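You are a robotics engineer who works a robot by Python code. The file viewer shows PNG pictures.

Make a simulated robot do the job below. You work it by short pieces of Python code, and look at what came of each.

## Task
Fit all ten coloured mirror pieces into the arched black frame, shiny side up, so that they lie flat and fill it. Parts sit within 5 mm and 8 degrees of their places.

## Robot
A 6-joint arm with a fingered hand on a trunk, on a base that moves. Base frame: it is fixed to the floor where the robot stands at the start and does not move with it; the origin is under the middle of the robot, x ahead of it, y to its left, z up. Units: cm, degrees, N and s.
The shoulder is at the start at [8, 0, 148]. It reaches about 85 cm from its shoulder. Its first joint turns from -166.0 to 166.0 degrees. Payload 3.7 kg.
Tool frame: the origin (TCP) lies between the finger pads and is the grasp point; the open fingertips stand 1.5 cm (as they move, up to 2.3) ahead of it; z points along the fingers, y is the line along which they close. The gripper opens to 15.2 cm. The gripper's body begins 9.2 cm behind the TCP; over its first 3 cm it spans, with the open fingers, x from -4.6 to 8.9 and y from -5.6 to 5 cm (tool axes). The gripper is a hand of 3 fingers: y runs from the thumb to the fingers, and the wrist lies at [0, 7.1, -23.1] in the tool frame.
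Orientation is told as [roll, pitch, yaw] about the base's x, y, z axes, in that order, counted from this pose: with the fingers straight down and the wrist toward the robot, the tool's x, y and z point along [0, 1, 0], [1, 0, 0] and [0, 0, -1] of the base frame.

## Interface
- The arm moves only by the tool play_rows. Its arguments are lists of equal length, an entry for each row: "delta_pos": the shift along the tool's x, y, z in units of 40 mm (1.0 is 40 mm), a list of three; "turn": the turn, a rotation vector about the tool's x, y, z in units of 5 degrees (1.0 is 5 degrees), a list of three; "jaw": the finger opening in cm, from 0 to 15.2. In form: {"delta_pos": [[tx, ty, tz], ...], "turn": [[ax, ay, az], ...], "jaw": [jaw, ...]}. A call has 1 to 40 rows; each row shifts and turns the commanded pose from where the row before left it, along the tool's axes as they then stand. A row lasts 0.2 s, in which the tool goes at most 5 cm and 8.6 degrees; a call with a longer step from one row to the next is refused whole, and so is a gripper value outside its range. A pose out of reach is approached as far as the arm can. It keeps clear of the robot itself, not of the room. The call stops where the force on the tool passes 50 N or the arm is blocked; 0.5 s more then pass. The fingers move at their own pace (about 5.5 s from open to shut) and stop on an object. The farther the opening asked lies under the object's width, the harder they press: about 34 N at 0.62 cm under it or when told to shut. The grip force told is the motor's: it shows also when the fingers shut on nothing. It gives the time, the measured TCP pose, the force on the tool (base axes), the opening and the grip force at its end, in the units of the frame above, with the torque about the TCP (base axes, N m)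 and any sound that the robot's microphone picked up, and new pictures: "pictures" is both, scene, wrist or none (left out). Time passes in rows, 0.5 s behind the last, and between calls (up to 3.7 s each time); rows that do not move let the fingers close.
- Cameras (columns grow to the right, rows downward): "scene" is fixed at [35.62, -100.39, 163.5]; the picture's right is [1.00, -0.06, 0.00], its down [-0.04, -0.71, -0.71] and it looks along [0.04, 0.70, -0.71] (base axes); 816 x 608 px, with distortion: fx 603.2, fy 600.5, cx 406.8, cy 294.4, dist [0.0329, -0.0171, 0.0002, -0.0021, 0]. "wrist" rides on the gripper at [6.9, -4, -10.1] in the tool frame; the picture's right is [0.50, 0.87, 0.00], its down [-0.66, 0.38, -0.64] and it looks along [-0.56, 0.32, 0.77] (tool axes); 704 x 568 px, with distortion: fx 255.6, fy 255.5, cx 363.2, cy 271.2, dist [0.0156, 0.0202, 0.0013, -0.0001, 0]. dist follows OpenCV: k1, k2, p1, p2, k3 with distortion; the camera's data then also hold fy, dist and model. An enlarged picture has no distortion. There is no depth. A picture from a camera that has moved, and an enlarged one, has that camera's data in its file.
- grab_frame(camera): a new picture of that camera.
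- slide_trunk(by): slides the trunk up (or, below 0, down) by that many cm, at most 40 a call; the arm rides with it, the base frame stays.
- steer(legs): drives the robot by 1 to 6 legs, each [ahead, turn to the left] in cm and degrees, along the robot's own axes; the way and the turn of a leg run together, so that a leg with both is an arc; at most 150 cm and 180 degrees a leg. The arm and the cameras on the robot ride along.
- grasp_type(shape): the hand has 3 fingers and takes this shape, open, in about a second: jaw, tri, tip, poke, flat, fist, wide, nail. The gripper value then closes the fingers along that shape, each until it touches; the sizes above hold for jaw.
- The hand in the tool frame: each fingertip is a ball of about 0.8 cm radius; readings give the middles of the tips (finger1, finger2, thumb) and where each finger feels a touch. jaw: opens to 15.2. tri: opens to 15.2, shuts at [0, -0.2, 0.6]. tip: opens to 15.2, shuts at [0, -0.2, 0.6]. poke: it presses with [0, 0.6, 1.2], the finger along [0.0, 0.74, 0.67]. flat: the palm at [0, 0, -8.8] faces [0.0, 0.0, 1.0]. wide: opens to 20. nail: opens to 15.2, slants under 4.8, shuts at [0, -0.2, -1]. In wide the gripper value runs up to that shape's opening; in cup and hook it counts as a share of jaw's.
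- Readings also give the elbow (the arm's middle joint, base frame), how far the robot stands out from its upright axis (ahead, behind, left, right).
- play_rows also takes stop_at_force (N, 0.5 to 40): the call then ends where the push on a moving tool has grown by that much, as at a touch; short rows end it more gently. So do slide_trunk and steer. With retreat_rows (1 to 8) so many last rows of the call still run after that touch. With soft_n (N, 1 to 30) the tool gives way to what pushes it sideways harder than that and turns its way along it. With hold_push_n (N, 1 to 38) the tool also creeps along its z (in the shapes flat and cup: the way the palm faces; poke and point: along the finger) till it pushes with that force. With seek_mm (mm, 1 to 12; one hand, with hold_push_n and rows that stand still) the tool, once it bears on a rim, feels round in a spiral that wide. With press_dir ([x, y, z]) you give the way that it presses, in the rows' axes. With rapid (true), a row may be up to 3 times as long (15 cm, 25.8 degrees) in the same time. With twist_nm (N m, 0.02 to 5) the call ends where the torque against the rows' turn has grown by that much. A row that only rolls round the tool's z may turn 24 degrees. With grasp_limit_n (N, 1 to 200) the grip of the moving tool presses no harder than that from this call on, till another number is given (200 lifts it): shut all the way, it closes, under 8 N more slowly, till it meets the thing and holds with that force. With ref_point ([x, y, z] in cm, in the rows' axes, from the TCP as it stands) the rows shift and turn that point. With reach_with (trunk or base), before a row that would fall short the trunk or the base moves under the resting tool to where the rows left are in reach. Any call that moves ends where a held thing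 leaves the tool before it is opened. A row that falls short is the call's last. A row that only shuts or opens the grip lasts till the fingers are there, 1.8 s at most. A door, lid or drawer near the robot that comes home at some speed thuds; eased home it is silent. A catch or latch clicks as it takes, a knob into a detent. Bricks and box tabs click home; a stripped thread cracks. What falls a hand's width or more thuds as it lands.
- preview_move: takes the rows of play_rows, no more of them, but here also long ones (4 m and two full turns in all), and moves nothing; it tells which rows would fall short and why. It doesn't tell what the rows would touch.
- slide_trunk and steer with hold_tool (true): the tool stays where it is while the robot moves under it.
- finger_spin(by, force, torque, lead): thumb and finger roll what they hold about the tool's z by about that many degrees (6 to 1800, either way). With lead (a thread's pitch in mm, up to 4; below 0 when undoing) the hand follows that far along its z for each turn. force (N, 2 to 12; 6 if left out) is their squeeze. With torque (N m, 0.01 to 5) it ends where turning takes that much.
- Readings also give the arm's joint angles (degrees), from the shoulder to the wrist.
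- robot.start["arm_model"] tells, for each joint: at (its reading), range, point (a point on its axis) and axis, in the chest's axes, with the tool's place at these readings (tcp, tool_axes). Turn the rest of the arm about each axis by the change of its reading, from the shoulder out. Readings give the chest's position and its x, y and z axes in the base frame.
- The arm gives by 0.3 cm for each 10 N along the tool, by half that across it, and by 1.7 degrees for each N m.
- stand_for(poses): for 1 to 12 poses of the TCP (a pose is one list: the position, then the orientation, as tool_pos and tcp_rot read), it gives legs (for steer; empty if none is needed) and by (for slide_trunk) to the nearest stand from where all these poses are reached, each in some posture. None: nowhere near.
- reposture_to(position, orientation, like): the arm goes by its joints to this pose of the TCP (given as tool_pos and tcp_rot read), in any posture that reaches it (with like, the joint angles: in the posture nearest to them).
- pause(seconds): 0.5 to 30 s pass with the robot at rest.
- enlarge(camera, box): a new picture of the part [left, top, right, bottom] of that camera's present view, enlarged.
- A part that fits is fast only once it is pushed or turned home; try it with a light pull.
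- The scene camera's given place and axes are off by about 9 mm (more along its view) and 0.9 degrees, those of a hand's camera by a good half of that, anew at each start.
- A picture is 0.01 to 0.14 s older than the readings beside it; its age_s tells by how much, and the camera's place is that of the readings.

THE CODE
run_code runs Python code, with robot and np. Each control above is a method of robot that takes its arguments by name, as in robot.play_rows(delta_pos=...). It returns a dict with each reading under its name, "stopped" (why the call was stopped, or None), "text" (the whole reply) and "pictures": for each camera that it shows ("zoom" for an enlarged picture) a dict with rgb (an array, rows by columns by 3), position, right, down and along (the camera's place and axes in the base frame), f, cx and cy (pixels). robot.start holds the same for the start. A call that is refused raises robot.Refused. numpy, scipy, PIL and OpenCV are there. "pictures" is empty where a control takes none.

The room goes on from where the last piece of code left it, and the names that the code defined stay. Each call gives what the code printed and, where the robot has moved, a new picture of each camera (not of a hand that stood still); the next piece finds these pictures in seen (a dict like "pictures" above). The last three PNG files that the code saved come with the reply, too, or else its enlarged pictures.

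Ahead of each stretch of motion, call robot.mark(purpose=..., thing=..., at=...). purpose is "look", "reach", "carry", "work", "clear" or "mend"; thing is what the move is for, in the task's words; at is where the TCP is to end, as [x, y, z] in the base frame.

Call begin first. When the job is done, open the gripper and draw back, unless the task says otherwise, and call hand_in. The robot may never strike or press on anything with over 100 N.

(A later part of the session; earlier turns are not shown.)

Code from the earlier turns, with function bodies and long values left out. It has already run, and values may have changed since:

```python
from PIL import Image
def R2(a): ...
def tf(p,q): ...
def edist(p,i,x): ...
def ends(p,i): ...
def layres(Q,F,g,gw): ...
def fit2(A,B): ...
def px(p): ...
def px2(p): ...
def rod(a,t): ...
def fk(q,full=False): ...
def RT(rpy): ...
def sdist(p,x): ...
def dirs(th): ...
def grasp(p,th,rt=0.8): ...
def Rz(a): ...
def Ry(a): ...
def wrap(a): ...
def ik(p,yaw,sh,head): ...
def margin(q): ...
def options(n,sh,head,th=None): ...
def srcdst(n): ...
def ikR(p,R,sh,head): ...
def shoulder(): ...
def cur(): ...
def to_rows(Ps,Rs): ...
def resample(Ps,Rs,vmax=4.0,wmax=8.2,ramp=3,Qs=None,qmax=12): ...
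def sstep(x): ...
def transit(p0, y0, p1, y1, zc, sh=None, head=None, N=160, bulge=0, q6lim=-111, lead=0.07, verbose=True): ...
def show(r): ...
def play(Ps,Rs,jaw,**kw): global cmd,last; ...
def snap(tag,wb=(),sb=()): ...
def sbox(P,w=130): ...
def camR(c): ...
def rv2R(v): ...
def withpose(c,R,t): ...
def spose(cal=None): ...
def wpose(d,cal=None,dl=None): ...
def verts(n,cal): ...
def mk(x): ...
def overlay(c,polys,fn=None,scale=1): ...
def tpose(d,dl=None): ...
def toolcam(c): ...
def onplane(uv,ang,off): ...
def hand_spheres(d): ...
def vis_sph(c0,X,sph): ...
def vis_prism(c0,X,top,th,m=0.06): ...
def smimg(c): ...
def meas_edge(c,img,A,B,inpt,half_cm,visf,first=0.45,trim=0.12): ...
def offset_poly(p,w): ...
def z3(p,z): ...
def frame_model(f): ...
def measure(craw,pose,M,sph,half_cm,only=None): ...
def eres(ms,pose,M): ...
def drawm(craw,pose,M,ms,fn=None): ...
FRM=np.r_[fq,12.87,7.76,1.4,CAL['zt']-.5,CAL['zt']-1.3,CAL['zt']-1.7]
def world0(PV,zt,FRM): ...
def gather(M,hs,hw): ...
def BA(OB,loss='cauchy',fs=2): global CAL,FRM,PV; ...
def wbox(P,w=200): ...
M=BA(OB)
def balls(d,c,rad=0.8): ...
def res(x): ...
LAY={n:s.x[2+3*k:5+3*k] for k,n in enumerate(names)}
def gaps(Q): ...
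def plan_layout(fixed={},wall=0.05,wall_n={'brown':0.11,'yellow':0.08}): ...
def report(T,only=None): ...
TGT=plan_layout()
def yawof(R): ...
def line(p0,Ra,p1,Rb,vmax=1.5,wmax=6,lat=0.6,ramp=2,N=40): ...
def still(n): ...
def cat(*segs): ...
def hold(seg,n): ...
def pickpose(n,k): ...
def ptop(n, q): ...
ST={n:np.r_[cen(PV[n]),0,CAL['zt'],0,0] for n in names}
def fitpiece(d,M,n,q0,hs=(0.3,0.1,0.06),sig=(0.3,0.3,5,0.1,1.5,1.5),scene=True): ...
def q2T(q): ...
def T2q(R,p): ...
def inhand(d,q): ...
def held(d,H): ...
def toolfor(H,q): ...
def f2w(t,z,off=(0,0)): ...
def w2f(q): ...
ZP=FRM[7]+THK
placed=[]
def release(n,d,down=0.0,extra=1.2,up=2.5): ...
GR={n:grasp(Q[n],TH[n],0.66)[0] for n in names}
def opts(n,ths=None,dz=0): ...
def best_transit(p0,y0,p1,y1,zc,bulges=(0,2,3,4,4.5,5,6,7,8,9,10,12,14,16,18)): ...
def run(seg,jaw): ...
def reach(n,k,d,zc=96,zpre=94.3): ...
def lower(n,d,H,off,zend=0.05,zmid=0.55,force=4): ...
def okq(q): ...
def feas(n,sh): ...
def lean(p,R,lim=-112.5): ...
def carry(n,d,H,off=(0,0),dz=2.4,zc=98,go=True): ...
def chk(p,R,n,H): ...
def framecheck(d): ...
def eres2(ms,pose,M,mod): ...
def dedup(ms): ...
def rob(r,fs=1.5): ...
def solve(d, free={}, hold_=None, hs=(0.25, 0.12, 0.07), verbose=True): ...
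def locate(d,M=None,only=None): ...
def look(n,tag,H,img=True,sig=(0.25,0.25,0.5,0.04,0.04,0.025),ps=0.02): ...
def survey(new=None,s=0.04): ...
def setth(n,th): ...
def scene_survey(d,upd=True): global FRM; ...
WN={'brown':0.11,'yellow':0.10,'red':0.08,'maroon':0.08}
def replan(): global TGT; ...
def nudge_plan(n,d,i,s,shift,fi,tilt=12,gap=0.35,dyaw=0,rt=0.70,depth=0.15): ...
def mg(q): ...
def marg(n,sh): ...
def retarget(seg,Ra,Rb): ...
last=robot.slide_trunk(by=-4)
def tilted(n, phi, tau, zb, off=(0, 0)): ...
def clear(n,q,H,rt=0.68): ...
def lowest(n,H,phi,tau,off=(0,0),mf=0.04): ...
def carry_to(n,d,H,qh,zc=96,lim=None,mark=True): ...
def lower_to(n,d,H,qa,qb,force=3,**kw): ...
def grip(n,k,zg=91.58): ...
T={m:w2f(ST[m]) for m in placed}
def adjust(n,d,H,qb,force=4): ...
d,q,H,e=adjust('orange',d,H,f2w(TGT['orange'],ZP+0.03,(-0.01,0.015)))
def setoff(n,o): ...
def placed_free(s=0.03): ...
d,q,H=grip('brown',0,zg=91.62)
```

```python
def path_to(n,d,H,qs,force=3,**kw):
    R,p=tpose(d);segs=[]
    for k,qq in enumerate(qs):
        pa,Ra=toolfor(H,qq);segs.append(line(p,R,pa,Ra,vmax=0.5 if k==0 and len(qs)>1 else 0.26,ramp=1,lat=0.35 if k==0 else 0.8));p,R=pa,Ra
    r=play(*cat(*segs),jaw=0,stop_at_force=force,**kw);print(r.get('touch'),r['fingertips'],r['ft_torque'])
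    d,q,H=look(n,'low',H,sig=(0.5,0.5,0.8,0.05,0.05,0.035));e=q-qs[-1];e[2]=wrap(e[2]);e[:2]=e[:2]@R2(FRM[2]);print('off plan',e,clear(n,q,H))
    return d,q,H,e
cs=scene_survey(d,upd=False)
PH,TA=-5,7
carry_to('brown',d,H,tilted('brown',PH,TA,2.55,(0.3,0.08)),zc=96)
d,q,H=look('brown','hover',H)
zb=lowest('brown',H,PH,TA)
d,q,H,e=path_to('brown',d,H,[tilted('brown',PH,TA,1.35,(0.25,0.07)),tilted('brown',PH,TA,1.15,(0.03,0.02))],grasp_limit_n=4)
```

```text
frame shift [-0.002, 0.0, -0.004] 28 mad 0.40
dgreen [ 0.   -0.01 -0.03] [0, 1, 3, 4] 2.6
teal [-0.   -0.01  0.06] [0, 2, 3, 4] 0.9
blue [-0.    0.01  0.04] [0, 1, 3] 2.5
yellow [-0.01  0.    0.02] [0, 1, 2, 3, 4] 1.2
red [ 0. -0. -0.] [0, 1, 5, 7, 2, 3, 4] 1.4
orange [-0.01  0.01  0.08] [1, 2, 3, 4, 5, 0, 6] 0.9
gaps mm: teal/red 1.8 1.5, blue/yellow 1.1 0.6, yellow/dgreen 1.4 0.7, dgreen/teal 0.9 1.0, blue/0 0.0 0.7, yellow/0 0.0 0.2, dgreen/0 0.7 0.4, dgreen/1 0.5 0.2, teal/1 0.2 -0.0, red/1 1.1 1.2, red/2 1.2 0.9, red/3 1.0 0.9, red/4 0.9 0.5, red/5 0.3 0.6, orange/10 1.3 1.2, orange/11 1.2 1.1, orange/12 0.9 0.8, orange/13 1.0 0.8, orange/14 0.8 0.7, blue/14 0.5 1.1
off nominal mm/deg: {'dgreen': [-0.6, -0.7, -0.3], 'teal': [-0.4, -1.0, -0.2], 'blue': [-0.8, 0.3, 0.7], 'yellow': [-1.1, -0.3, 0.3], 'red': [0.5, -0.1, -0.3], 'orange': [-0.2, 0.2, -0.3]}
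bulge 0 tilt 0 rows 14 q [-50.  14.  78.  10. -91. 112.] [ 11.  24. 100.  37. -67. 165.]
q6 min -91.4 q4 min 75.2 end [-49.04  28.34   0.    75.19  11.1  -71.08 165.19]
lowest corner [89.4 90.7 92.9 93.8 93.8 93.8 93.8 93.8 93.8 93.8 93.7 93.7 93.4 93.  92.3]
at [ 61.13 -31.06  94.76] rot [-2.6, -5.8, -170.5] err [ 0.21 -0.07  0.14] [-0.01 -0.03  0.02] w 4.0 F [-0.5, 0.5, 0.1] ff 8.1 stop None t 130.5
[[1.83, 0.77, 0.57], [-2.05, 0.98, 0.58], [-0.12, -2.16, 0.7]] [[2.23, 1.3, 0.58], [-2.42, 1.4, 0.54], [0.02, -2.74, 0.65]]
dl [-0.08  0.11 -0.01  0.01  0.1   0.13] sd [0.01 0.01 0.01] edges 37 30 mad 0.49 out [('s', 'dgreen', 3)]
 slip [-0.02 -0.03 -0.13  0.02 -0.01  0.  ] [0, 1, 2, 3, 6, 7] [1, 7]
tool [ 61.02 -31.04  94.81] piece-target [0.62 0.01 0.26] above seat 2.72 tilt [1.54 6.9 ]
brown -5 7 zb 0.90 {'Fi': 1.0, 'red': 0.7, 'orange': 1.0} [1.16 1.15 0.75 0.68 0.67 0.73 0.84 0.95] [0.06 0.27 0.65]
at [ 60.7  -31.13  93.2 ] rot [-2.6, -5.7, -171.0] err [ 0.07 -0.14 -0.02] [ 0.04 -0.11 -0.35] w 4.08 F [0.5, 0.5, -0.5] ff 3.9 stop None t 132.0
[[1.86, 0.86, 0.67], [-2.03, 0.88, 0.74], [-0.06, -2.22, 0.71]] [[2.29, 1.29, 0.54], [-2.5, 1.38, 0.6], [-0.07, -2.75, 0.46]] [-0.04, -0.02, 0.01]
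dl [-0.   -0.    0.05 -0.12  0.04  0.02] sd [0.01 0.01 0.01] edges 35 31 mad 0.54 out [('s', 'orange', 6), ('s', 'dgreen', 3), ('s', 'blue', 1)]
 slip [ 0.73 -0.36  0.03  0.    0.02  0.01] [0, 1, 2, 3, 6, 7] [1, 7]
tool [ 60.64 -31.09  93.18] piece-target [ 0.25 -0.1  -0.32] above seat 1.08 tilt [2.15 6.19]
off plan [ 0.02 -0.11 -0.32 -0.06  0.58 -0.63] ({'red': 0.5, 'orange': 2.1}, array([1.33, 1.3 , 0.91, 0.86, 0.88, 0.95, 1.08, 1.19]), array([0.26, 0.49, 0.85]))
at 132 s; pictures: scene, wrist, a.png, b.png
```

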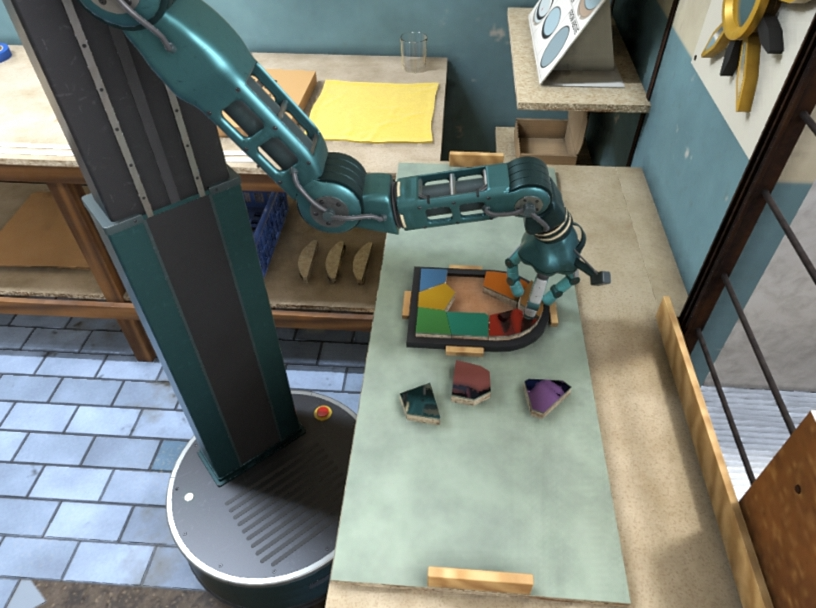

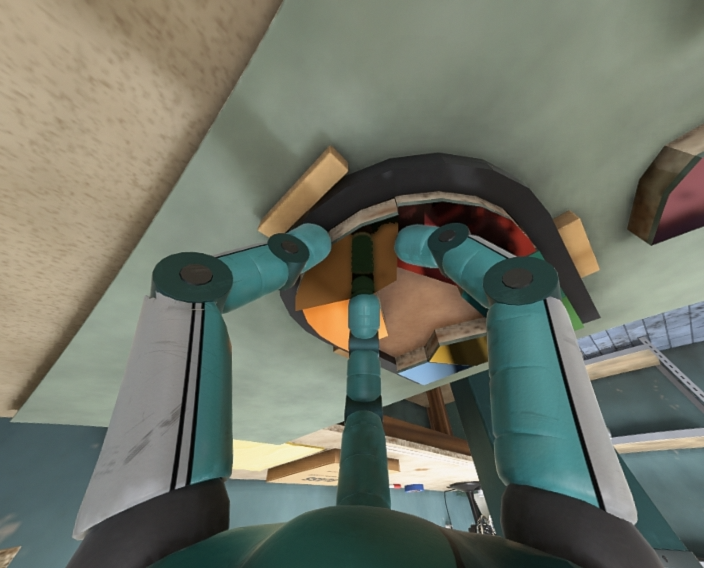

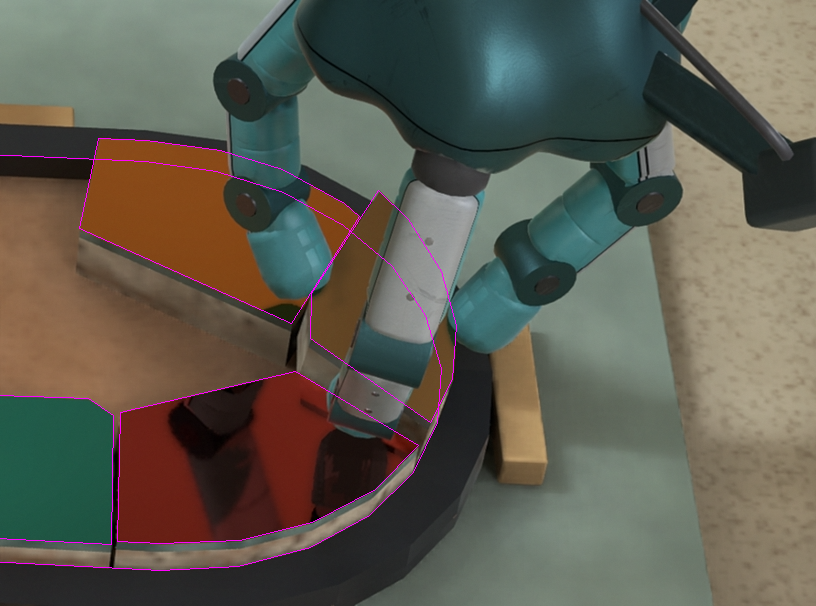

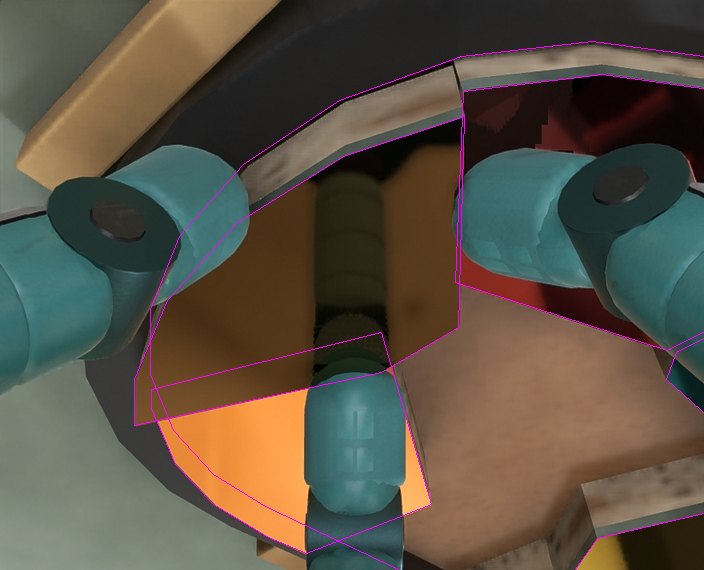

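```python
PH,TA=3,7;zb=lowest('brown',H,PH,TA,mf=0.03)
print(ikR(*toolfor(H,tilted('brown',PH,TA,zb)),*shoulder()))
d,q,H,e=path_to('brown',d,H,[tilted('brown',PH,TA,1.05,(0.005,0.01)),tilted('brown',PH,TA,zb,(0.02,0.015))])
o,bz,fc=clear('brown',q,H)
if abs(e[:2]).max()<0.08 and bz.min()<0.75 and last['stopped'] is None:
    r=release('brown',d,extra=0.9,up=1.9);ST['brown']=f2w(TGT['brown'],ZP);placed.append('brown');d=survey('brown')
    Image.fromarray(d['sz'][1]['rgb']).save('a.png')
```

```text
brown 3 7 zb 0.78 {'Fi': 0.8, 'red': 0.7, 'orange': 1.1} [1.03 1.05 0.7  0.6  0.56 0.58 0.66 0.75] [0.05 0.16 0.52]
[-49.82  28.02   0.    72.2    9.46 -68.38 165.12]
at [ 60.63 -31.04  92.86] rot [-1.5, -6.8, -170.9] err [-0.02 -0.09 -0.03] [ 0.21 -0.01 -0.28] w 4.12 F [-0.2, -0.2, 1.3] ff 4.1 stop None t 133.1
[[2.15, 0.82, 1.02], [-1.96, 0.89, 0.57], [-0.09, -2.21, 0.56]] [[2.29, 1.29, 0.54], [-2.5, 1.38, 0.6], [-0.07, -2.75, 0.46]] [-0.05, -0.03, -0.03]
dl [-0.05  0.06  0.03 -0.06 -0.05 -0.12] sd [0.01 0.01 0.01] edges 37 31 mad 0.48 out [('s', 'orange', 6), ('s', 'dgreen', 3), ('s', 'blue', 1)]
 slip [-0.13  0.19  0.    0.   -0.02  0.  ] [0, 1, 2, 3, 6, 7] [1, 7]
tool [ 60.6  -30.98  92.94] piece-target [ 0.2  -0.01 -0.12] above seat 0.82 tilt [0.61 7.19]
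off plan [-0.02 -0.03 -0.12  0.05  0.01  0.21] ({'Fi': 1.0, 'red': 0.5, 'orange': 1.1}, array([1.09, 1.11, 0.75, 0.65, 0.6 , 0.62, 0.71, 0.8 ]), array([0.09, 0.23, 0.56]))
at [ 60.61 -30.95  94.76] rot [-1.5, -6.8, -170.9] err [ 0.01  0.03 -0.08] [ 0.02 -0.13 -0.14] w 5.11 F [-0.3, 0.1, -0.4] ff 0.1 stop None t 135.1
dl [ 0.    0.12  0.04 -0.07  0.01  0.09] sd [0.01 0.01 0.01] edges 44 31 mad 0.65 out [('w', 'brown', 7), ('s', 'dgreen', 3), ('s', 'blue', 1)]
brown height off -0.03 tilt [0.48 0.12] sd [0.01 0.02 0.18 0.02 0.29 0.36]
gaps mm: red/brown 0.8 1.0, brown/orange 1.1 0.9, teal/red 1.7 1.4, blue/yellow 1.1 0.7, yellow/dgreen 1.5 0.7, dgreen/teal 0.9 1.0, blue/0 0.0 0.7, yellow/0 -0.0 0.2, dgreen/0 0.7 0.4, dgreen/1 0.5 0.1, teal/1 0.1 -0.1, red/1 1.0 1.0, red/2 1.1 0.8, red/3 0.8 0.7, red/4 0.8 0.4, red/5 0.3 0.5, brown/6 1.0 1.0, brown/7 0.9 1.0, brown/8 0.9 1.0, brown/9 0.9 0.9, brown/10 0.9 0.9, orange/10 1.2 1.2, orange/11 1.2 1.0, orange/12 0.8 0.8, orange/13 0.9 0.8, orange/14 0.8 0.8, blue/14 0.3 0.9
off nominal mm/deg: {'dgreen': [-0.6, -0.8, -0.4], 'teal': [-0.3, -1.0, -0.1], 'blue': [-0.8, 0.5, 0.7], 'yellow': [-1.2, -0.2, 0.4], 'red': [0.5, -0.2, -0.3], 'orange': [-0.2, 0.3, -0.1], 'brown': [0.2, 0.2, 0.1]}
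at 135 s; pictures: scene, wrist, b.png, a.png
```

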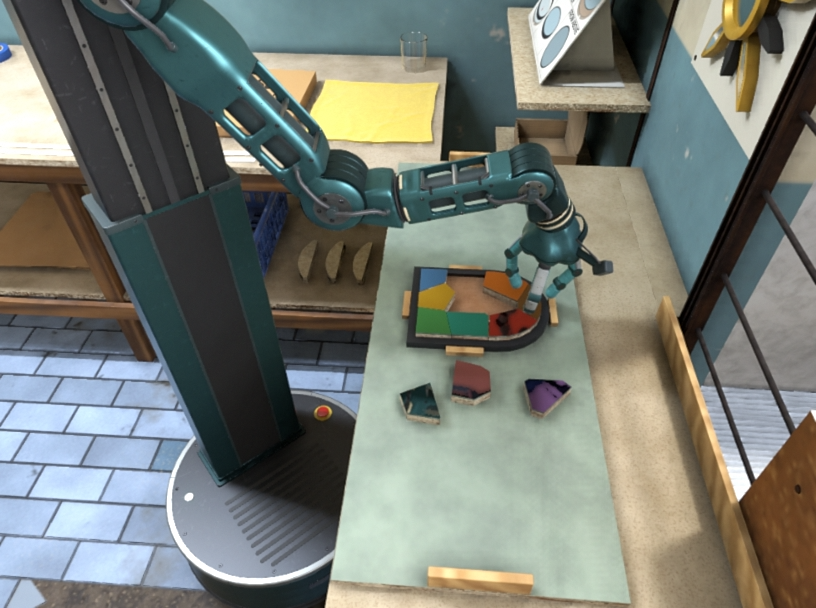

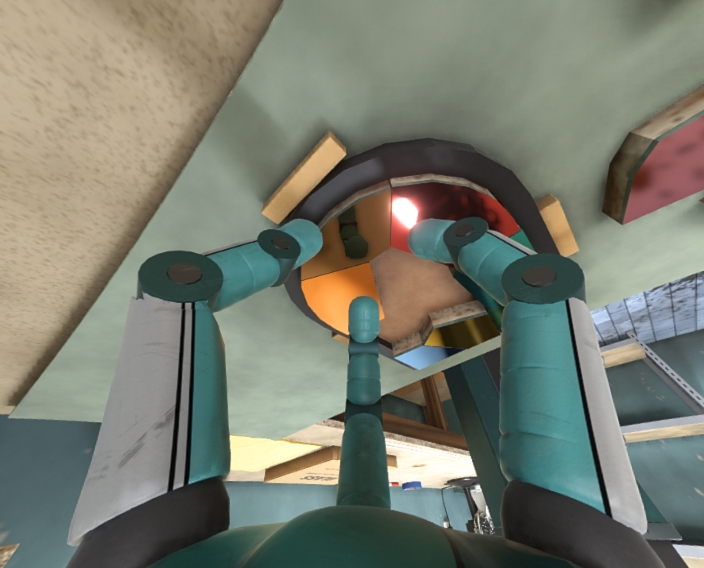

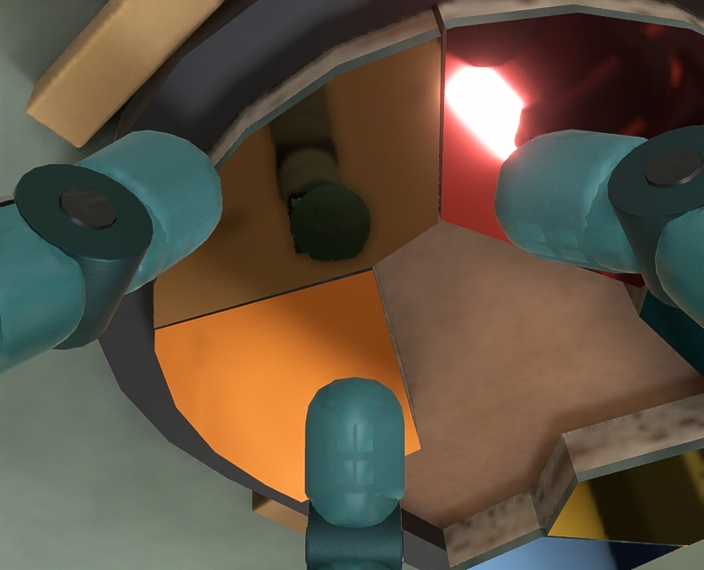

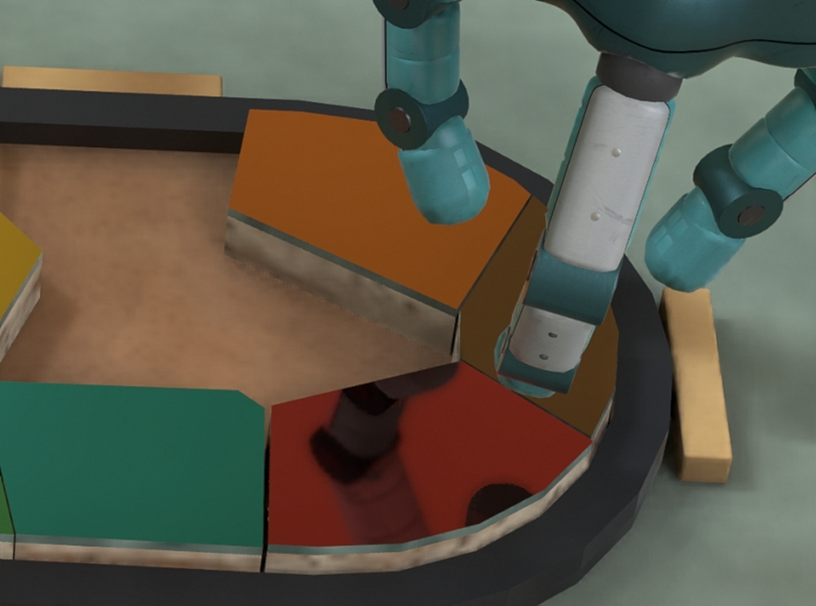

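```python
opts('maroon',[84,88,92]);setth('maroon',88)
a,y0,b,y1=pickpose('maroon',2)
cleat=np.array([[-8,-10.5],[-2,-10.5],[-2,-9.1],[-8,-9.1]]);T=(a+(GR['maroon'][2]+0.8)*dirs(y0+180)-FRM[:2])@R2(FRM[2]);cl=[sdist(cleat,t)[0] for t in T];print(np.array(cl));assert min(cl)>1.5
reach('maroon',2,d,zc=95.5);d,q,H=grip('maroon',2,zg=91.62)
WN.update(maroon=0.07);replan();report(TGT,'maroon')
for phi,tau in((0,0),(85,4),(85,6),(80,8),(70,8)): lowest('maroon',H,phi,tau)
```

```text
maroon th 84 r 3.68 e5:+6/3.2 e1:+15/0.9 e3:+5/0.5
   k 0 [ -31.   35.   55.   -4. -130.   -7.] [-50.  14.  91.  40. -96. 107.]
   k 1 [ -39.   14.   90.  -35.  -84. -120.] [ -62.   30.   65.   -8. -135.  -13.]
   k 2 [-21.  16.  86.  39. -91. 109.] [ -69.   10.   97.  -33.  -84. -125.]
   clear at pick [2.6 6.7 3.8] at place [(3.3, 'orange'), (-0.9, 'yellow'), (1.2, 'orange')]
maroon th 88 r 3.65 e5:+2/3.3 e1:+11/1.2 e3:+1/0.8
   k 0 [ -32.   35.   55.   -7. -130.  -11.] [-50.  15.  90.  40. -98. 103.]
   k 1 [ -39.   13.   91.  -33.  -82. -124.] [ -63.   30.   65.  -11. -134.  -17.]
   k 2 [-21.  17.  85.  39. -93. 106.] [ -69.    9.   98.  -32.  -82. -129.]
   clear at pick [2.4 6.5 3.6] at place [(3.5, 'blue'), (-1.1, 'yellow'), (0.9, 'orange')]
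maroon th 92 r 3.64 e5:-2/3.0 e1:+7/1.4 e3:-3/0.6
   k 0 [ -32.   35.   56.  -10. -129.  -16.] [ -50.   16.   88.   41. -100.  100.]
   k 1 [ -38.   13.   92.  -32.  -80. -128.] [ -63.   30.   66.  -14. -134.  -22.]
   k 2 [-21.  18.  84.  40. -95. 102.] [ -68.    9.   98.  -30.  -80. -133.]
   clear at pick [2.2 6.2 3.4] at place [(3.3, 'blue'), (-1.1, 'yellow'), (0.6, 'orange')]
[2.5  5.4  9.97]
bulge 0 tilt 0 rows 7 q [-50.  18.  83.  10. -98. 109.] [-21.  23.  93.  40. -68. 165.]
at [ 49.03 -45.54  94.21] rot [0.4, 0.6, -134.4] err [ 0.03 -0.12 -0.09] [ 0.15 -0.71 -0.04] w 7.33 F [-0.2, 0.1, 0.0] ff 0.2 stop None t 136.9
dl [ 0.04  0.12 -0.01 -0.08  0.18  0.05] sd [0.01 0.01 0.01] edges 37 0 mad 0.38 out []
at [ 48.85 -45.52  91.56] rot [-0.1, -0.5, -134.3] err [-0.15 -0.1  -0.06] [-0.29  0.42  0.06] w 5.62 F [-0.7, -0.4, -0.5] ff 8.0 stop None t 139.3
[[2.51, 1.64, 0.71], [-2.55, 1.5, 0.7], [-0.07, -2.98, 0.72]] [[3.1, 1.76, 0.63], [-3.12, 1.75, 0.61], [0.01, -3.59, 0.66]] [6.56, -21.59, 143.92]
dl [ 0.02  0.07 -0.01 -0.12  0.14  0.01] sd [0.01 0.01 0.01] edges 39 3 mad 0.35 out []
tool off [-0.05 -0.1  -0.01] moved [-0.02 -0.07 -0.36  0.01 -0.01  0.26] in hand [-0.36  0.2   0.43]
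gaps mm: purple/maroon 1.1 1.3, maroon/orange 1.3 1.1, maroon/grey 1.4 1.2, maroon/yellow 1.5 1.6, maroon/blue 0.8 1.1, maroon/14 0.7 0.7
off nominal mm/deg: {'maroon': [-0.6, 0.4, 0.1]}
maroon 0 0 zb 0.88 {'blue': 0.8, 'yellow': 1.5, 'orange': 1.1} [0.88 0.88 0.88 0.88 0.88 0.88] [0.05 0.94 0.32]
maroon 85 4 zb 0.72 {'Fi': 0.6, 'blue': 0.8, 'yellow': 1.5, 'orange': 1.1} [0.56 0.8  0.95 0.9  0.79 0.52] [0.05 0.56 0.23]
maroon 85 6 zb 0.64 {'Fi': 0.4, 'blue': 0.8, 'yellow': 1.6, 'orange': 1.1} [0.4  0.76 0.98 0.91 0.75 0.34] [0.05 0.36 0.19]
maroon 80 8 zb 0.54 {'Fi': 0.0, 'blue': 0.9, 'yellow': 1.7, 'orange': 1.0} [0.27 0.74 1.01 0.86 0.64 0.1 ] [0.06 0.15 0.09]
maroon 70 8 zb 0.58 {'Fi': 0.1, 'blue': 0.9, 'yellow': 1.7, 'orange': 0.8} [0.39 0.85 1.06 0.84 0.6  0.08] [0.16 0.21 0.05]
at 139 s; pictures: scene, wrist, a.png, b.png
```

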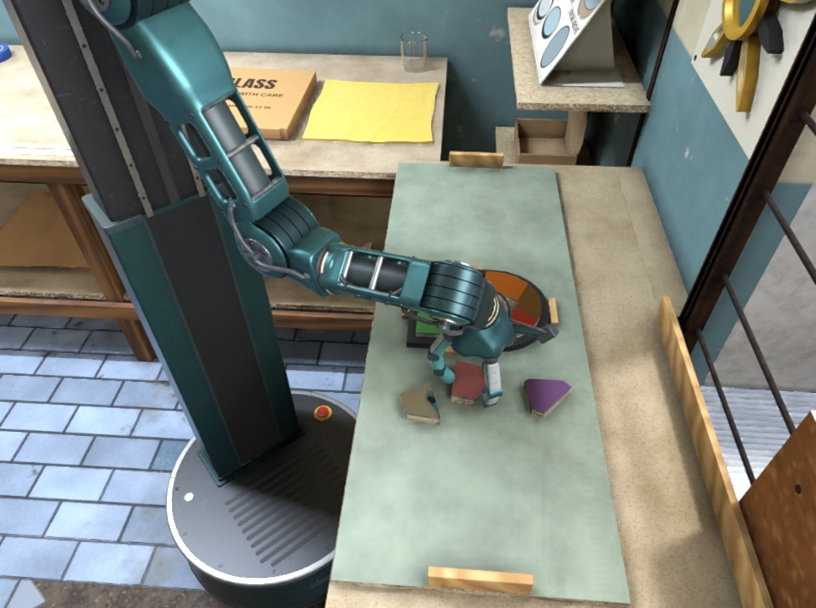

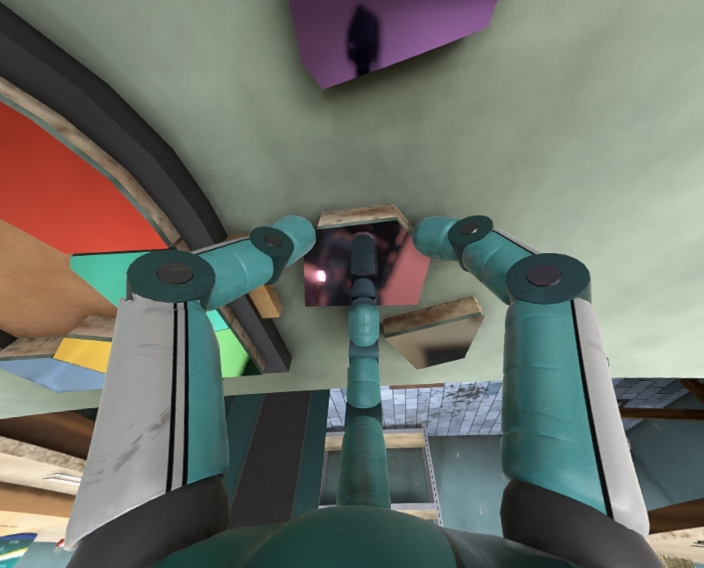

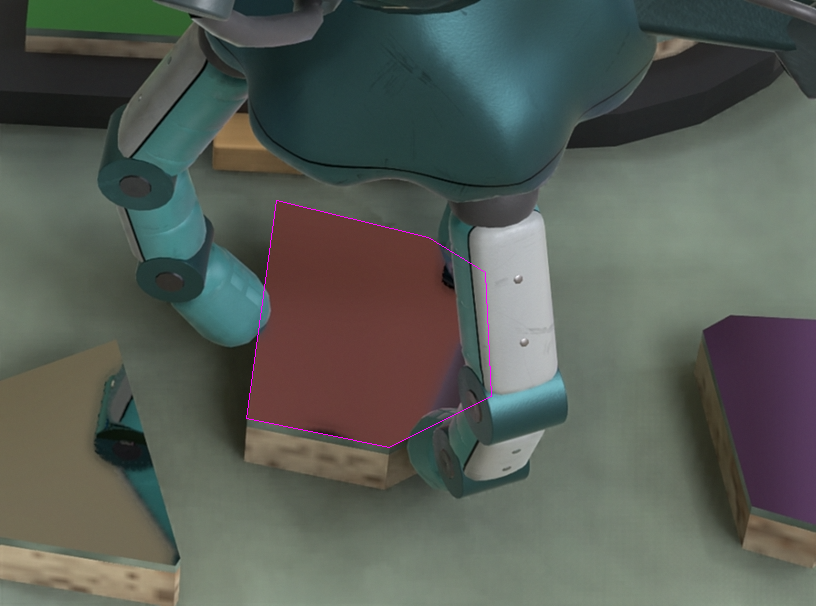

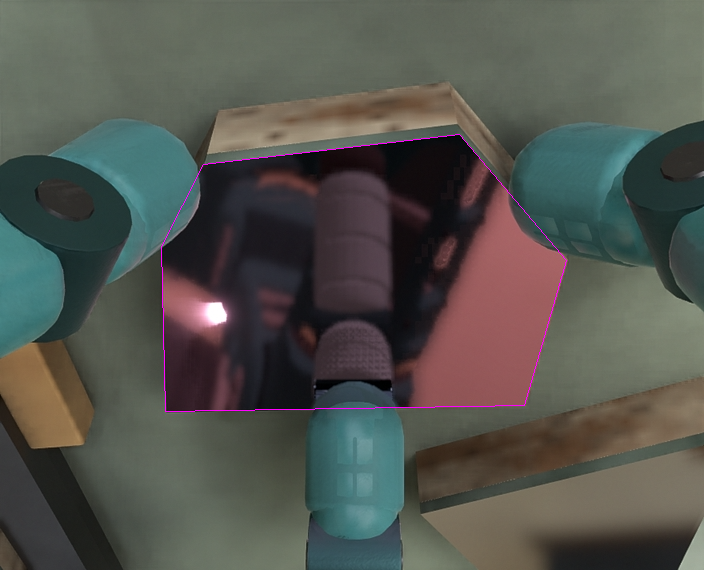

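```python
n='maroon';PH,TA=88,5.5;OFF=(0.01,-0.06)
carry_to(n,d,H,tilted(n,PH,TA,2.65,OFF),zc=98.5)
d,q,H=look(n,'hover',H)
d,q,H,e=path_to(n,d,H,[tilted(n,PH,TA,2.12,OFF)],grasp_limit_n=4)
def ahead(n,q,H,dz): q=q.copy();q[3]-=dz;return clear(n,q,H)
print(ahead(n,q,H,1.45))
```

```text
bulge 0 tilt 48 rows 39 q [ -70.   -2.   85.  -45. -111. -133.] [-21.  18. 121.  44. -87. 110.]
q6 min -111.4 q4 min 85.2 end [ -71.99   11.74    0.     99.56  -36.7   -88.36 -131.78]
lowest corner [89.5 90.8 93.3 94.5 94.8 94.8 94.8 94.6 94.5 94.3 94.2 94.2 94.2 94.4 94.6 94.8 94.8 94.8 94.8 94.7 94.7 94.8 94.9 95.  95.1 95.2 95.1 95.1 95.1 95.2 95.3
 95.4 95.5 95.4 95.4 95.2 95.  94.4 93.7 92.4]
at [ 50.49 -24.08  94.73] rot [4.8, 2.6, 140.8] err [-0.07  0.05 -0.06] [-0.14 -0.2   0.21] w 5.62 F [0.3, -0.2, 0.2] ff 8.5 stop None t 147.6
[[2.45, 1.65, 0.7], [-2.61, 1.5, 0.68], [-0.01, -3.03, 0.58]] [[3.04, 1.87, 0.62], [-3.12, 1.75, 0.61], [0.01, -3.59, 0.66]]
dl [-0.05  0.02 -0.03  0.16  0.04  0.03] sd [0.01 0.01 0.01] edges 38 37 mad 0.53 out [('s', 'blue', 1), ('s', 'brown', 1), ('s', 'brown', 7)]
 slip [ 0.44  0.14 -0.03  0.02 -0.    0.02] [0, 2, 4, 5] [0, 1, 2, 5]
tool [ 50.68 -24.11  94.76] piece-target [0.13 0.12 0.27] above seat 2.60 tilt [-5.93  0.57]
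at [ 50.4  -24.23  94.46] rot [4.5, 2.0, 140.2] err [-0.17 -0.11  0.19] [ 0.09 -0.17 -0.32] w 5.73 F [0.2, 0.0, -1.1] ff 3.9 stop None t 148.7
[[2.55, 1.62, 0.73], [-2.6, 1.48, 0.65], [0.03, -3.03, 0.73]] [[3.06, 1.84, 0.6], [-3.15, 1.81, 0.61], [-0.03, -3.7, 0.61]] [-0.01, -0.01, -0.04]
dl [-0.06 -0.03 -0.    0.01 -0.07  0.05] sd [0.01 0.01 0.01] edges 39 36 mad 0.48 out [('s', 'blue', 1), ('s', 'brown', 1), ('s', 'brown', 7)]
 slip [-0.16 -0.21  0.24 -0.   -0.   -0.01] [0, 2, 4, 5] [0, 1, 2, 5]
tool [ 50.61 -24.21  94.38] piece-target [ 0.07  0.02 -0.55] above seat 2.24 tilt [-5.05  0.93]
off plan [ 0.06 -0.09 -0.55  0.13  0.37 -0.02] ({}, array([2.02, 2.33, 2.53, 2.48, 2.35, 2.  ]), array([1.61, 2.02, 1.64]))
({'Fi': 1.6, 'blue': 1.5, 'yellow': 1.2, 'orange': 0.2}, array([0.57, 0.88, 1.08, 1.03, 0.9 , 0.55]), array([0.16, 0.57, 0.33]))
at 149 s; pictures: scene, wrist, a.png, b.png
```

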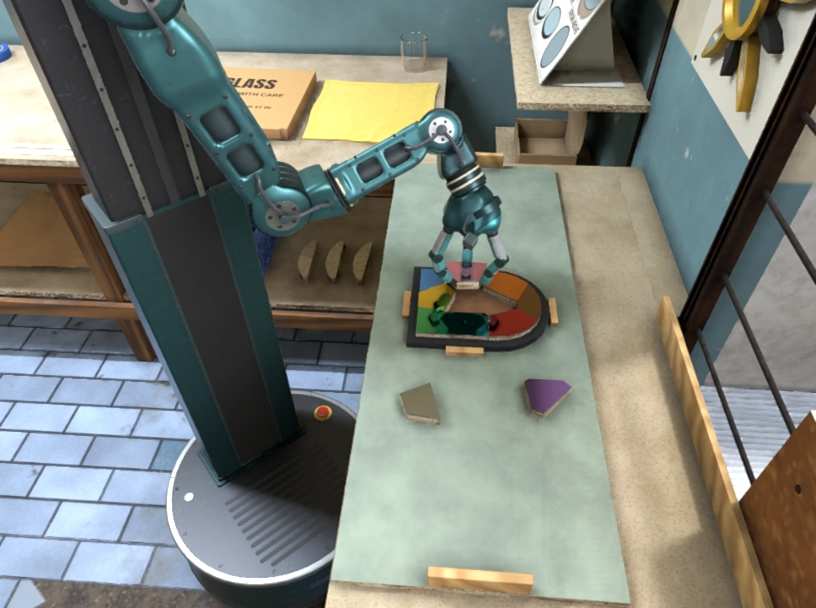

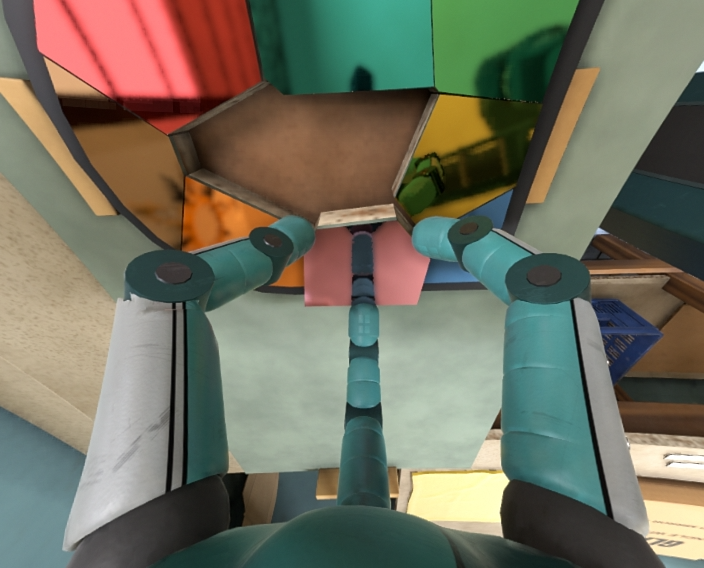

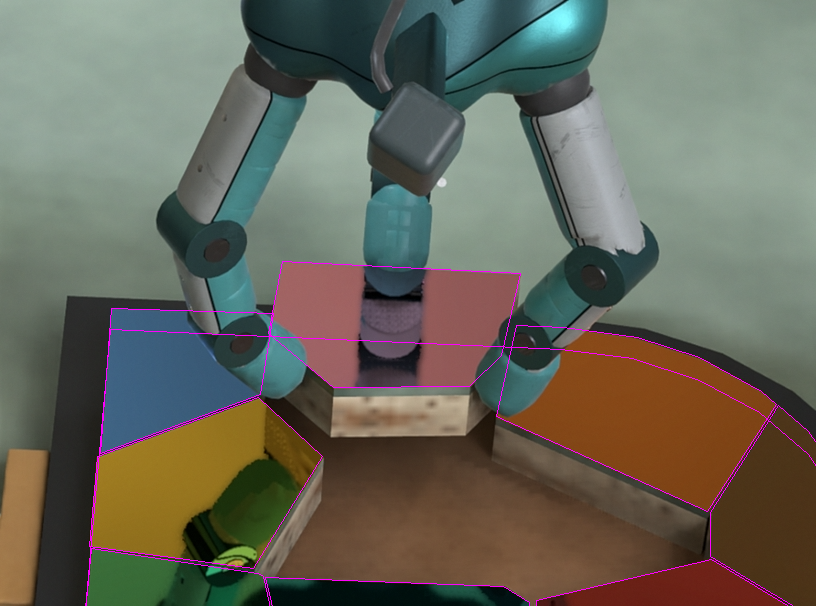

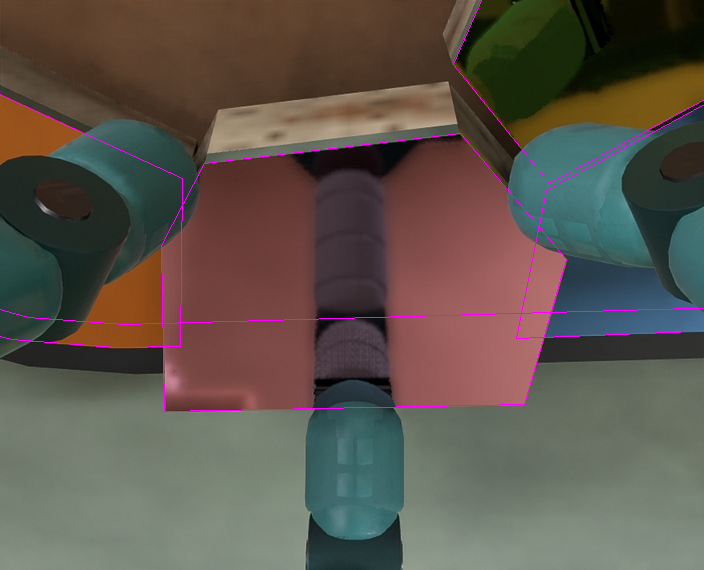

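```python
def biased(q,b=(-0.015,0.035,0.18)): q=q.copy();q[:2]+=R2(FRM[2])@np.array(b[:2]);q[2]+=b[2];return q
def insert(n,d,H,qs,force=2.5):
    R,p=tpose(d);segs=[]
    for k,qq in enumerate(qs):
        pa,Ra=toolfor(H,biased(qq));segs.append(line(p,R,pa,Ra,vmax=0.12 if k==0 else 0.24,ramp=1,lat=0.5 if k==0 else 0));p,R=pa,Ra
    r=play(*cat(*segs),jaw=0,stop_at_force=force);print(r.get('touch'),r['fingertips'],r['ft_torque'])
    d,q,H=look(n,'low',H,sig=(0.8,0.8,0.8,0.05,0.05,0.05));e=q-qs[-1];e[2]=wrap(e[2]);e[:2]=e[:2]@R2(FRM[2]);print('off plan',e,clear(n,q,H))
    return d,q,H,e
zb=lowest(n,H,PH,TA,mf=0.03)
d,q,H,e=insert(n,d,H,[tilted(n,PH,TA,2.08,OFF),tilted(n,PH,TA,0.95,OFF),tilted(n,PH,TA,zb,(0.005,0))])
```

```text
maroon 88 5.5 zb 0.66 {'Fi': 0.4, 'blue': 0.8, 'yellow': 1.6, 'orange': 1.1} [0.43 0.75 0.96 0.91 0.77 0.4 ] [0.04 0.41 0.16]
at [ 50.45 -23.95  92.92] rot [5.2, 2.2, 141.1] err [-0.11  0.07  0.12] [-0.32  0.07  0.14] w 5.73 F [0.2, 0.4, 0.8] ff 4.2 stop stopped in row 10: the force on the tool changed by as much as was asked; the commanded pose now lies on the row's line, as far along as the tool got t 151.4
[[2.67, 1.72, 0.95], [-2.57, 1.47, 0.67], [-0.02, -3.01, 0.67]] [[3.06, 1.84, 0.6], [-3.15, 1.81, 0.61], [-0.03, -3.7, 0.61]] [0.0, 0.05, 0.03]
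dl [ 0.01  0.07 -0.09 -0.01  0.07 -0.12] sd [0.01 0.01 0.01] edges 37 37 mad 0.42 out [('s', 'dgreen', 3), ('s', 'blue', 1), ('s', 'brown', 1), ('s', 'brown', 7)]
 slip [ 0.12 -0.16 -0.03  0.    0.01  0.  ] [0, 2, 4, 5] [0, 1, 2, 5]
tool [ 50.51 -24.04  92.82] piece-target [-0.05  0.17  0.34] above seat 0.66 tilt [-5.56  0.76]
off plan [-0.07  0.    0.34  0.01 -0.14 -0.19] ({'Fi': 0.2, 'blue': 0.3, 'yellow': 1.2, 'orange': 1.6}, array([0.42, 0.75, 0.98, 0.94, 0.8 , 0.42]), array([0.06, 0.42, 0.18]))
at 151 s; pictures: scene, wrist, a.png, b.png
```

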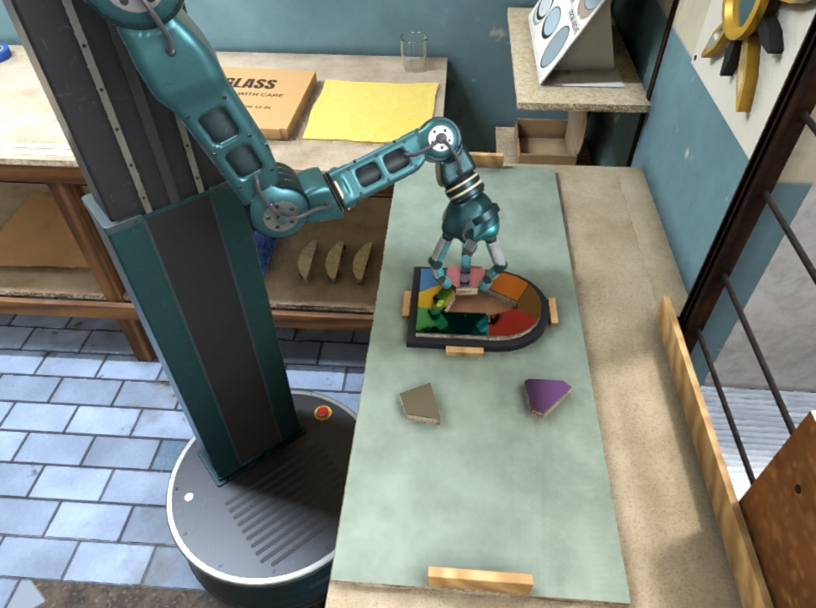

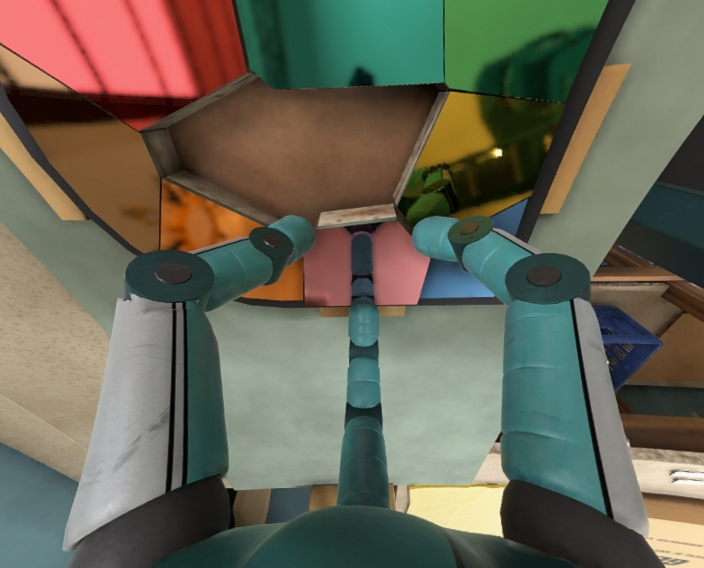

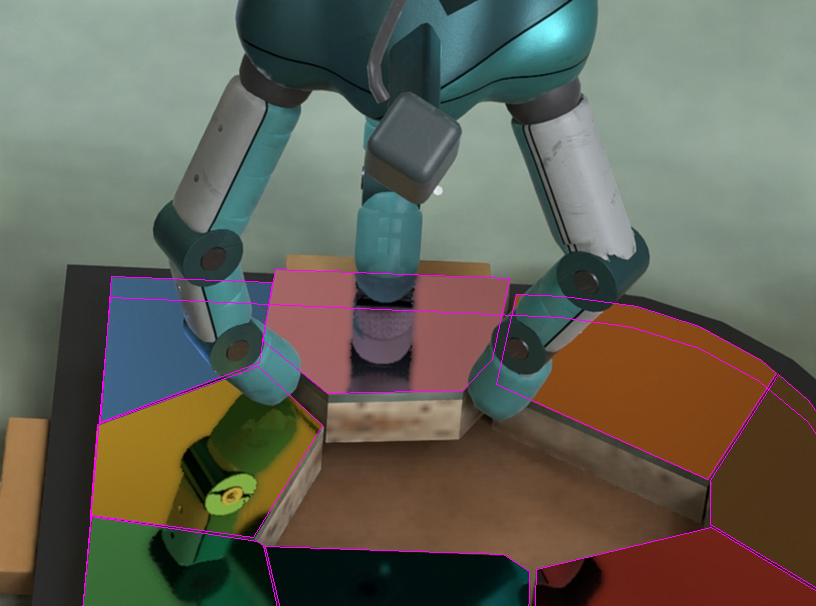

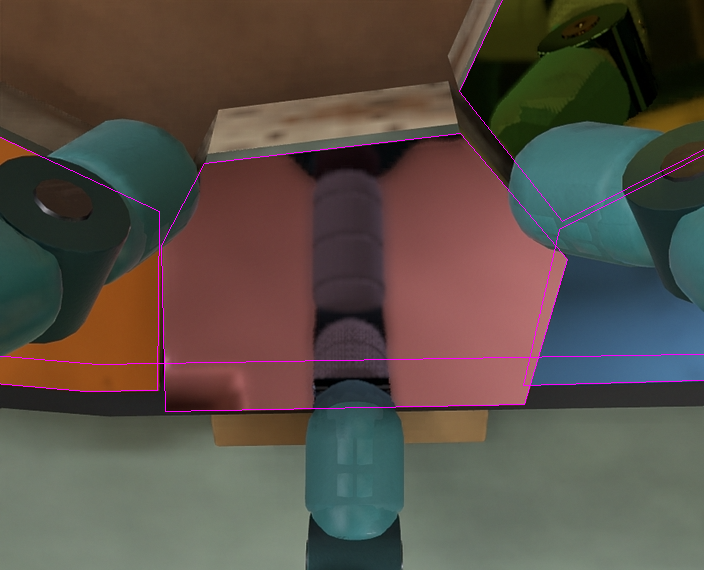

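```python
r=release(n,d,extra=0.9,up=1.9);ST[n]=f2w(TGT[n],ZP);placed.append(n);d=survey(n)
replan();report(TGT,'purple');report(TGT,'grey');opts('purple',[56,62,68]);opts('grey',[24,30,36])
```

```text
at [ 50.43 -23.99  94.59] rot [5.1, 2.2, 141.1] err [-0.08  0.05 -0.13] [-0.05 -0.    0.02] w 6.59 F [0.1, -0.6, -0.5] ff 0.0 stop None t 153.4
dl [ 0.05  0.03  0.01  0.04 -0.01 -0.05] sd [0.01 0.01 0.01] edges 40 35 mad 0.51 out [('s', 'brown', 1), ('s', 'brown', 7)]
maroon height off 0.01 tilt [0.15 0.  ] sd [0.01 0.02 0.19 0.02 0.18 0.22]
gaps mm: red/brown 0.8 0.9, brown/orange 0.9 0.9, teal/red 1.9 1.5, maroon/orange 1.6 1.2, maroon/yellow 1.4 1.5, maroon/blue 0.7 0.9, blue/yellow 1.1 0.7, yellow/dgreen 1.5 0.6, dgreen/teal 0.6 0.8, blue/0 0.1 0.8, yellow/0 0.0 0.3, dgreen/0 0.7 0.4, dgreen/1 0.4 0.1, teal/1 0.1 -0.1, red/1 1.0 1.1, red/2 1.2 0.8, red/3 0.9 0.8, red/4 0.9 0.6, red/5 0.4 0.7, brown/6 1.2 1.1, brown/7 1.1 1.1, brown/8 1.0 1.1, brown/9 1.1 1.0, brown/10 0.9 0.9, orange/10 1.3 1.3, orange/11 1.3 1.1, orange/12 0.9 0.9, orange/13 1.1 0.9, orange/14 0.9 0.8, maroon/14 0.6 0.7, blue/14 0.4 1.0
off nominal mm/deg: {'dgreen': [-0.6, -0.8, -0.4], 'teal': [-0.6, -1.0, -0.0], 'blue': [-0.7, 0.3, 0.7], 'yellow': [-1.1, -0.3, 0.5], 'red': [0.4, -0.2, -0.4], 'orange': [-0.2, 0.2, -0.3], 'brown': [0.0, 0.2, -0.1], 'maroon': [-0.8, 0.4, 0.2]}
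gaps mm: brown/purple 1.1 0.9, orange/purple 0.9 0.9, red/purple 1.0 1.1, purple/teal 1.4 1.5, purple/grey 0.9 0.9, purple/maroon 1.1 1.4
off nominal mm/deg: {'purple': [-0.4, -0.1, -0.3]}
gaps mm: teal/grey 1.5 1.4, purple/grey 0.9 0.9, maroon/grey 1.4 1.3, yellow/grey 1.5 0.9, grey/dgreen 1.3 1.0
off nominal mm/deg: {'grey': [-0.5, -0.3, -0.2]}
purple th 56 r 3.03 e1:+4/2.7 e3:+17/2.2 e5:-4/2.4
   k 0 [ -37.   29.   66.  -25.  -63. -139.] [-45.  17.  87.  33. -81. 123.]
   k 1 [-24.  46.  33.  40. -86.  79.] [ -51.   41.   46.    7. -126.   10.]
   k 2 None [ -62.   21.   80.  -39.  -92. -106.]
   clear at pick [13.4  6.8  9.7] at place [(-1.2, 'orange'), (2.2, 'maroon'), (-1.1, 'red')]
purple th 62 r 3.02 e1:-2/3.0 e3:+11/2.5 e5:-10/2.4
   k 0 [ -36.   28.   67.  -21.  -61. -146.] [-44.  18.  85.  36. -84. 118.]
   k 1 [-24.  51.  24.  39. -86.  71.] [ -52.   41.   45.    3. -126.    4.]
   k 2 None [ -62.   20.   82.  -38.  -88. -111.]
   clear at pick [13.3  6.5 10.2] at place [(-1.2, 'orange'), (2.5, 'teal'), (-1.1, 'red')]
purple th 68 r 3.03 e1:-8/3.2 e3:+5/2.1 e5:-16/2.0
   k 0 [ -35.   27.   69.  -17.  -59. -154.] [-44.  20.  83.  37. -88. 112.]
   k 2 None [ -61.   19.   84.  -36.  -85. -116.]
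   clear at pick [13.2  6.4 10.6] at place [(-1.2, 'orange'), (2.0, 'teal'), (-1.1, 'red')]
grey th 24 r 3.14 e3:-11/1.3 e0:+14/0.5 e2:+7/3.0
   k 0 [ -16.   22.   78.   19. -137.   29.] [-50.   5. 103.  14. -71. 159.]
   k 1 [ -31.   10.   95.  -42. -105.  -96.] [ -47.   26.   73.   29. -129.   49.]
   k 2 [-12.   1. 106.  27. -78. 138.] [ -63.   20.   83.  -40. -114.  -81.]
   clear at pick [ 8.5 15.4 10.9] at place [(1.6, 'maroon'), (-0.7, 'yellow'), (-1.1, 'teal')]
grey th 30 r 3.14 e3:-17/1.0 e0:+8/0.7 e2:+1/3.0
   k 0 [ -17.   22.   78.   14. -138.   22.] [-49.   5. 103.  19. -73. 152.]
   k 1 [ -31.    9.   97.  -41. -102. -101.] [ -48.   27.   71.   26. -130.   42.]
   k 2 [-11.   2. 105.  30. -81. 132.] [ -64.   19.   84.  -41. -110.  -86.]
   clear at pick [ 8.7 15.4 10.5] at place [(1.3, 'maroon'), (-1.0, 'yellow'), (-1.1, 'teal')]
grey th 36 r 3.17 e3:-23/0.7 e0:+2/1.0 e2:-5/2.5
   k 0 [ -18.   22.   77.   10. -139.   15.] [-48.   6. 102.  23. -75. 145.]
   k 1 [ -31.    8.   99.  -40.  -98. -106.] [ -49.   28.   69.   22. -132.   36.]
   k 2 [-10.   3. 104.  33. -84. 126.] [ -64.   17.   86.  -41. -107.  -91.]
   clear at pick [ 8.9 15.5 10. ] at place [(1.0, 'maroon'), (-1.1, 'yellow'), (-1.1, 'teal')]
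at 153 s; pictures: scene, wrist, a.png, b.png
```

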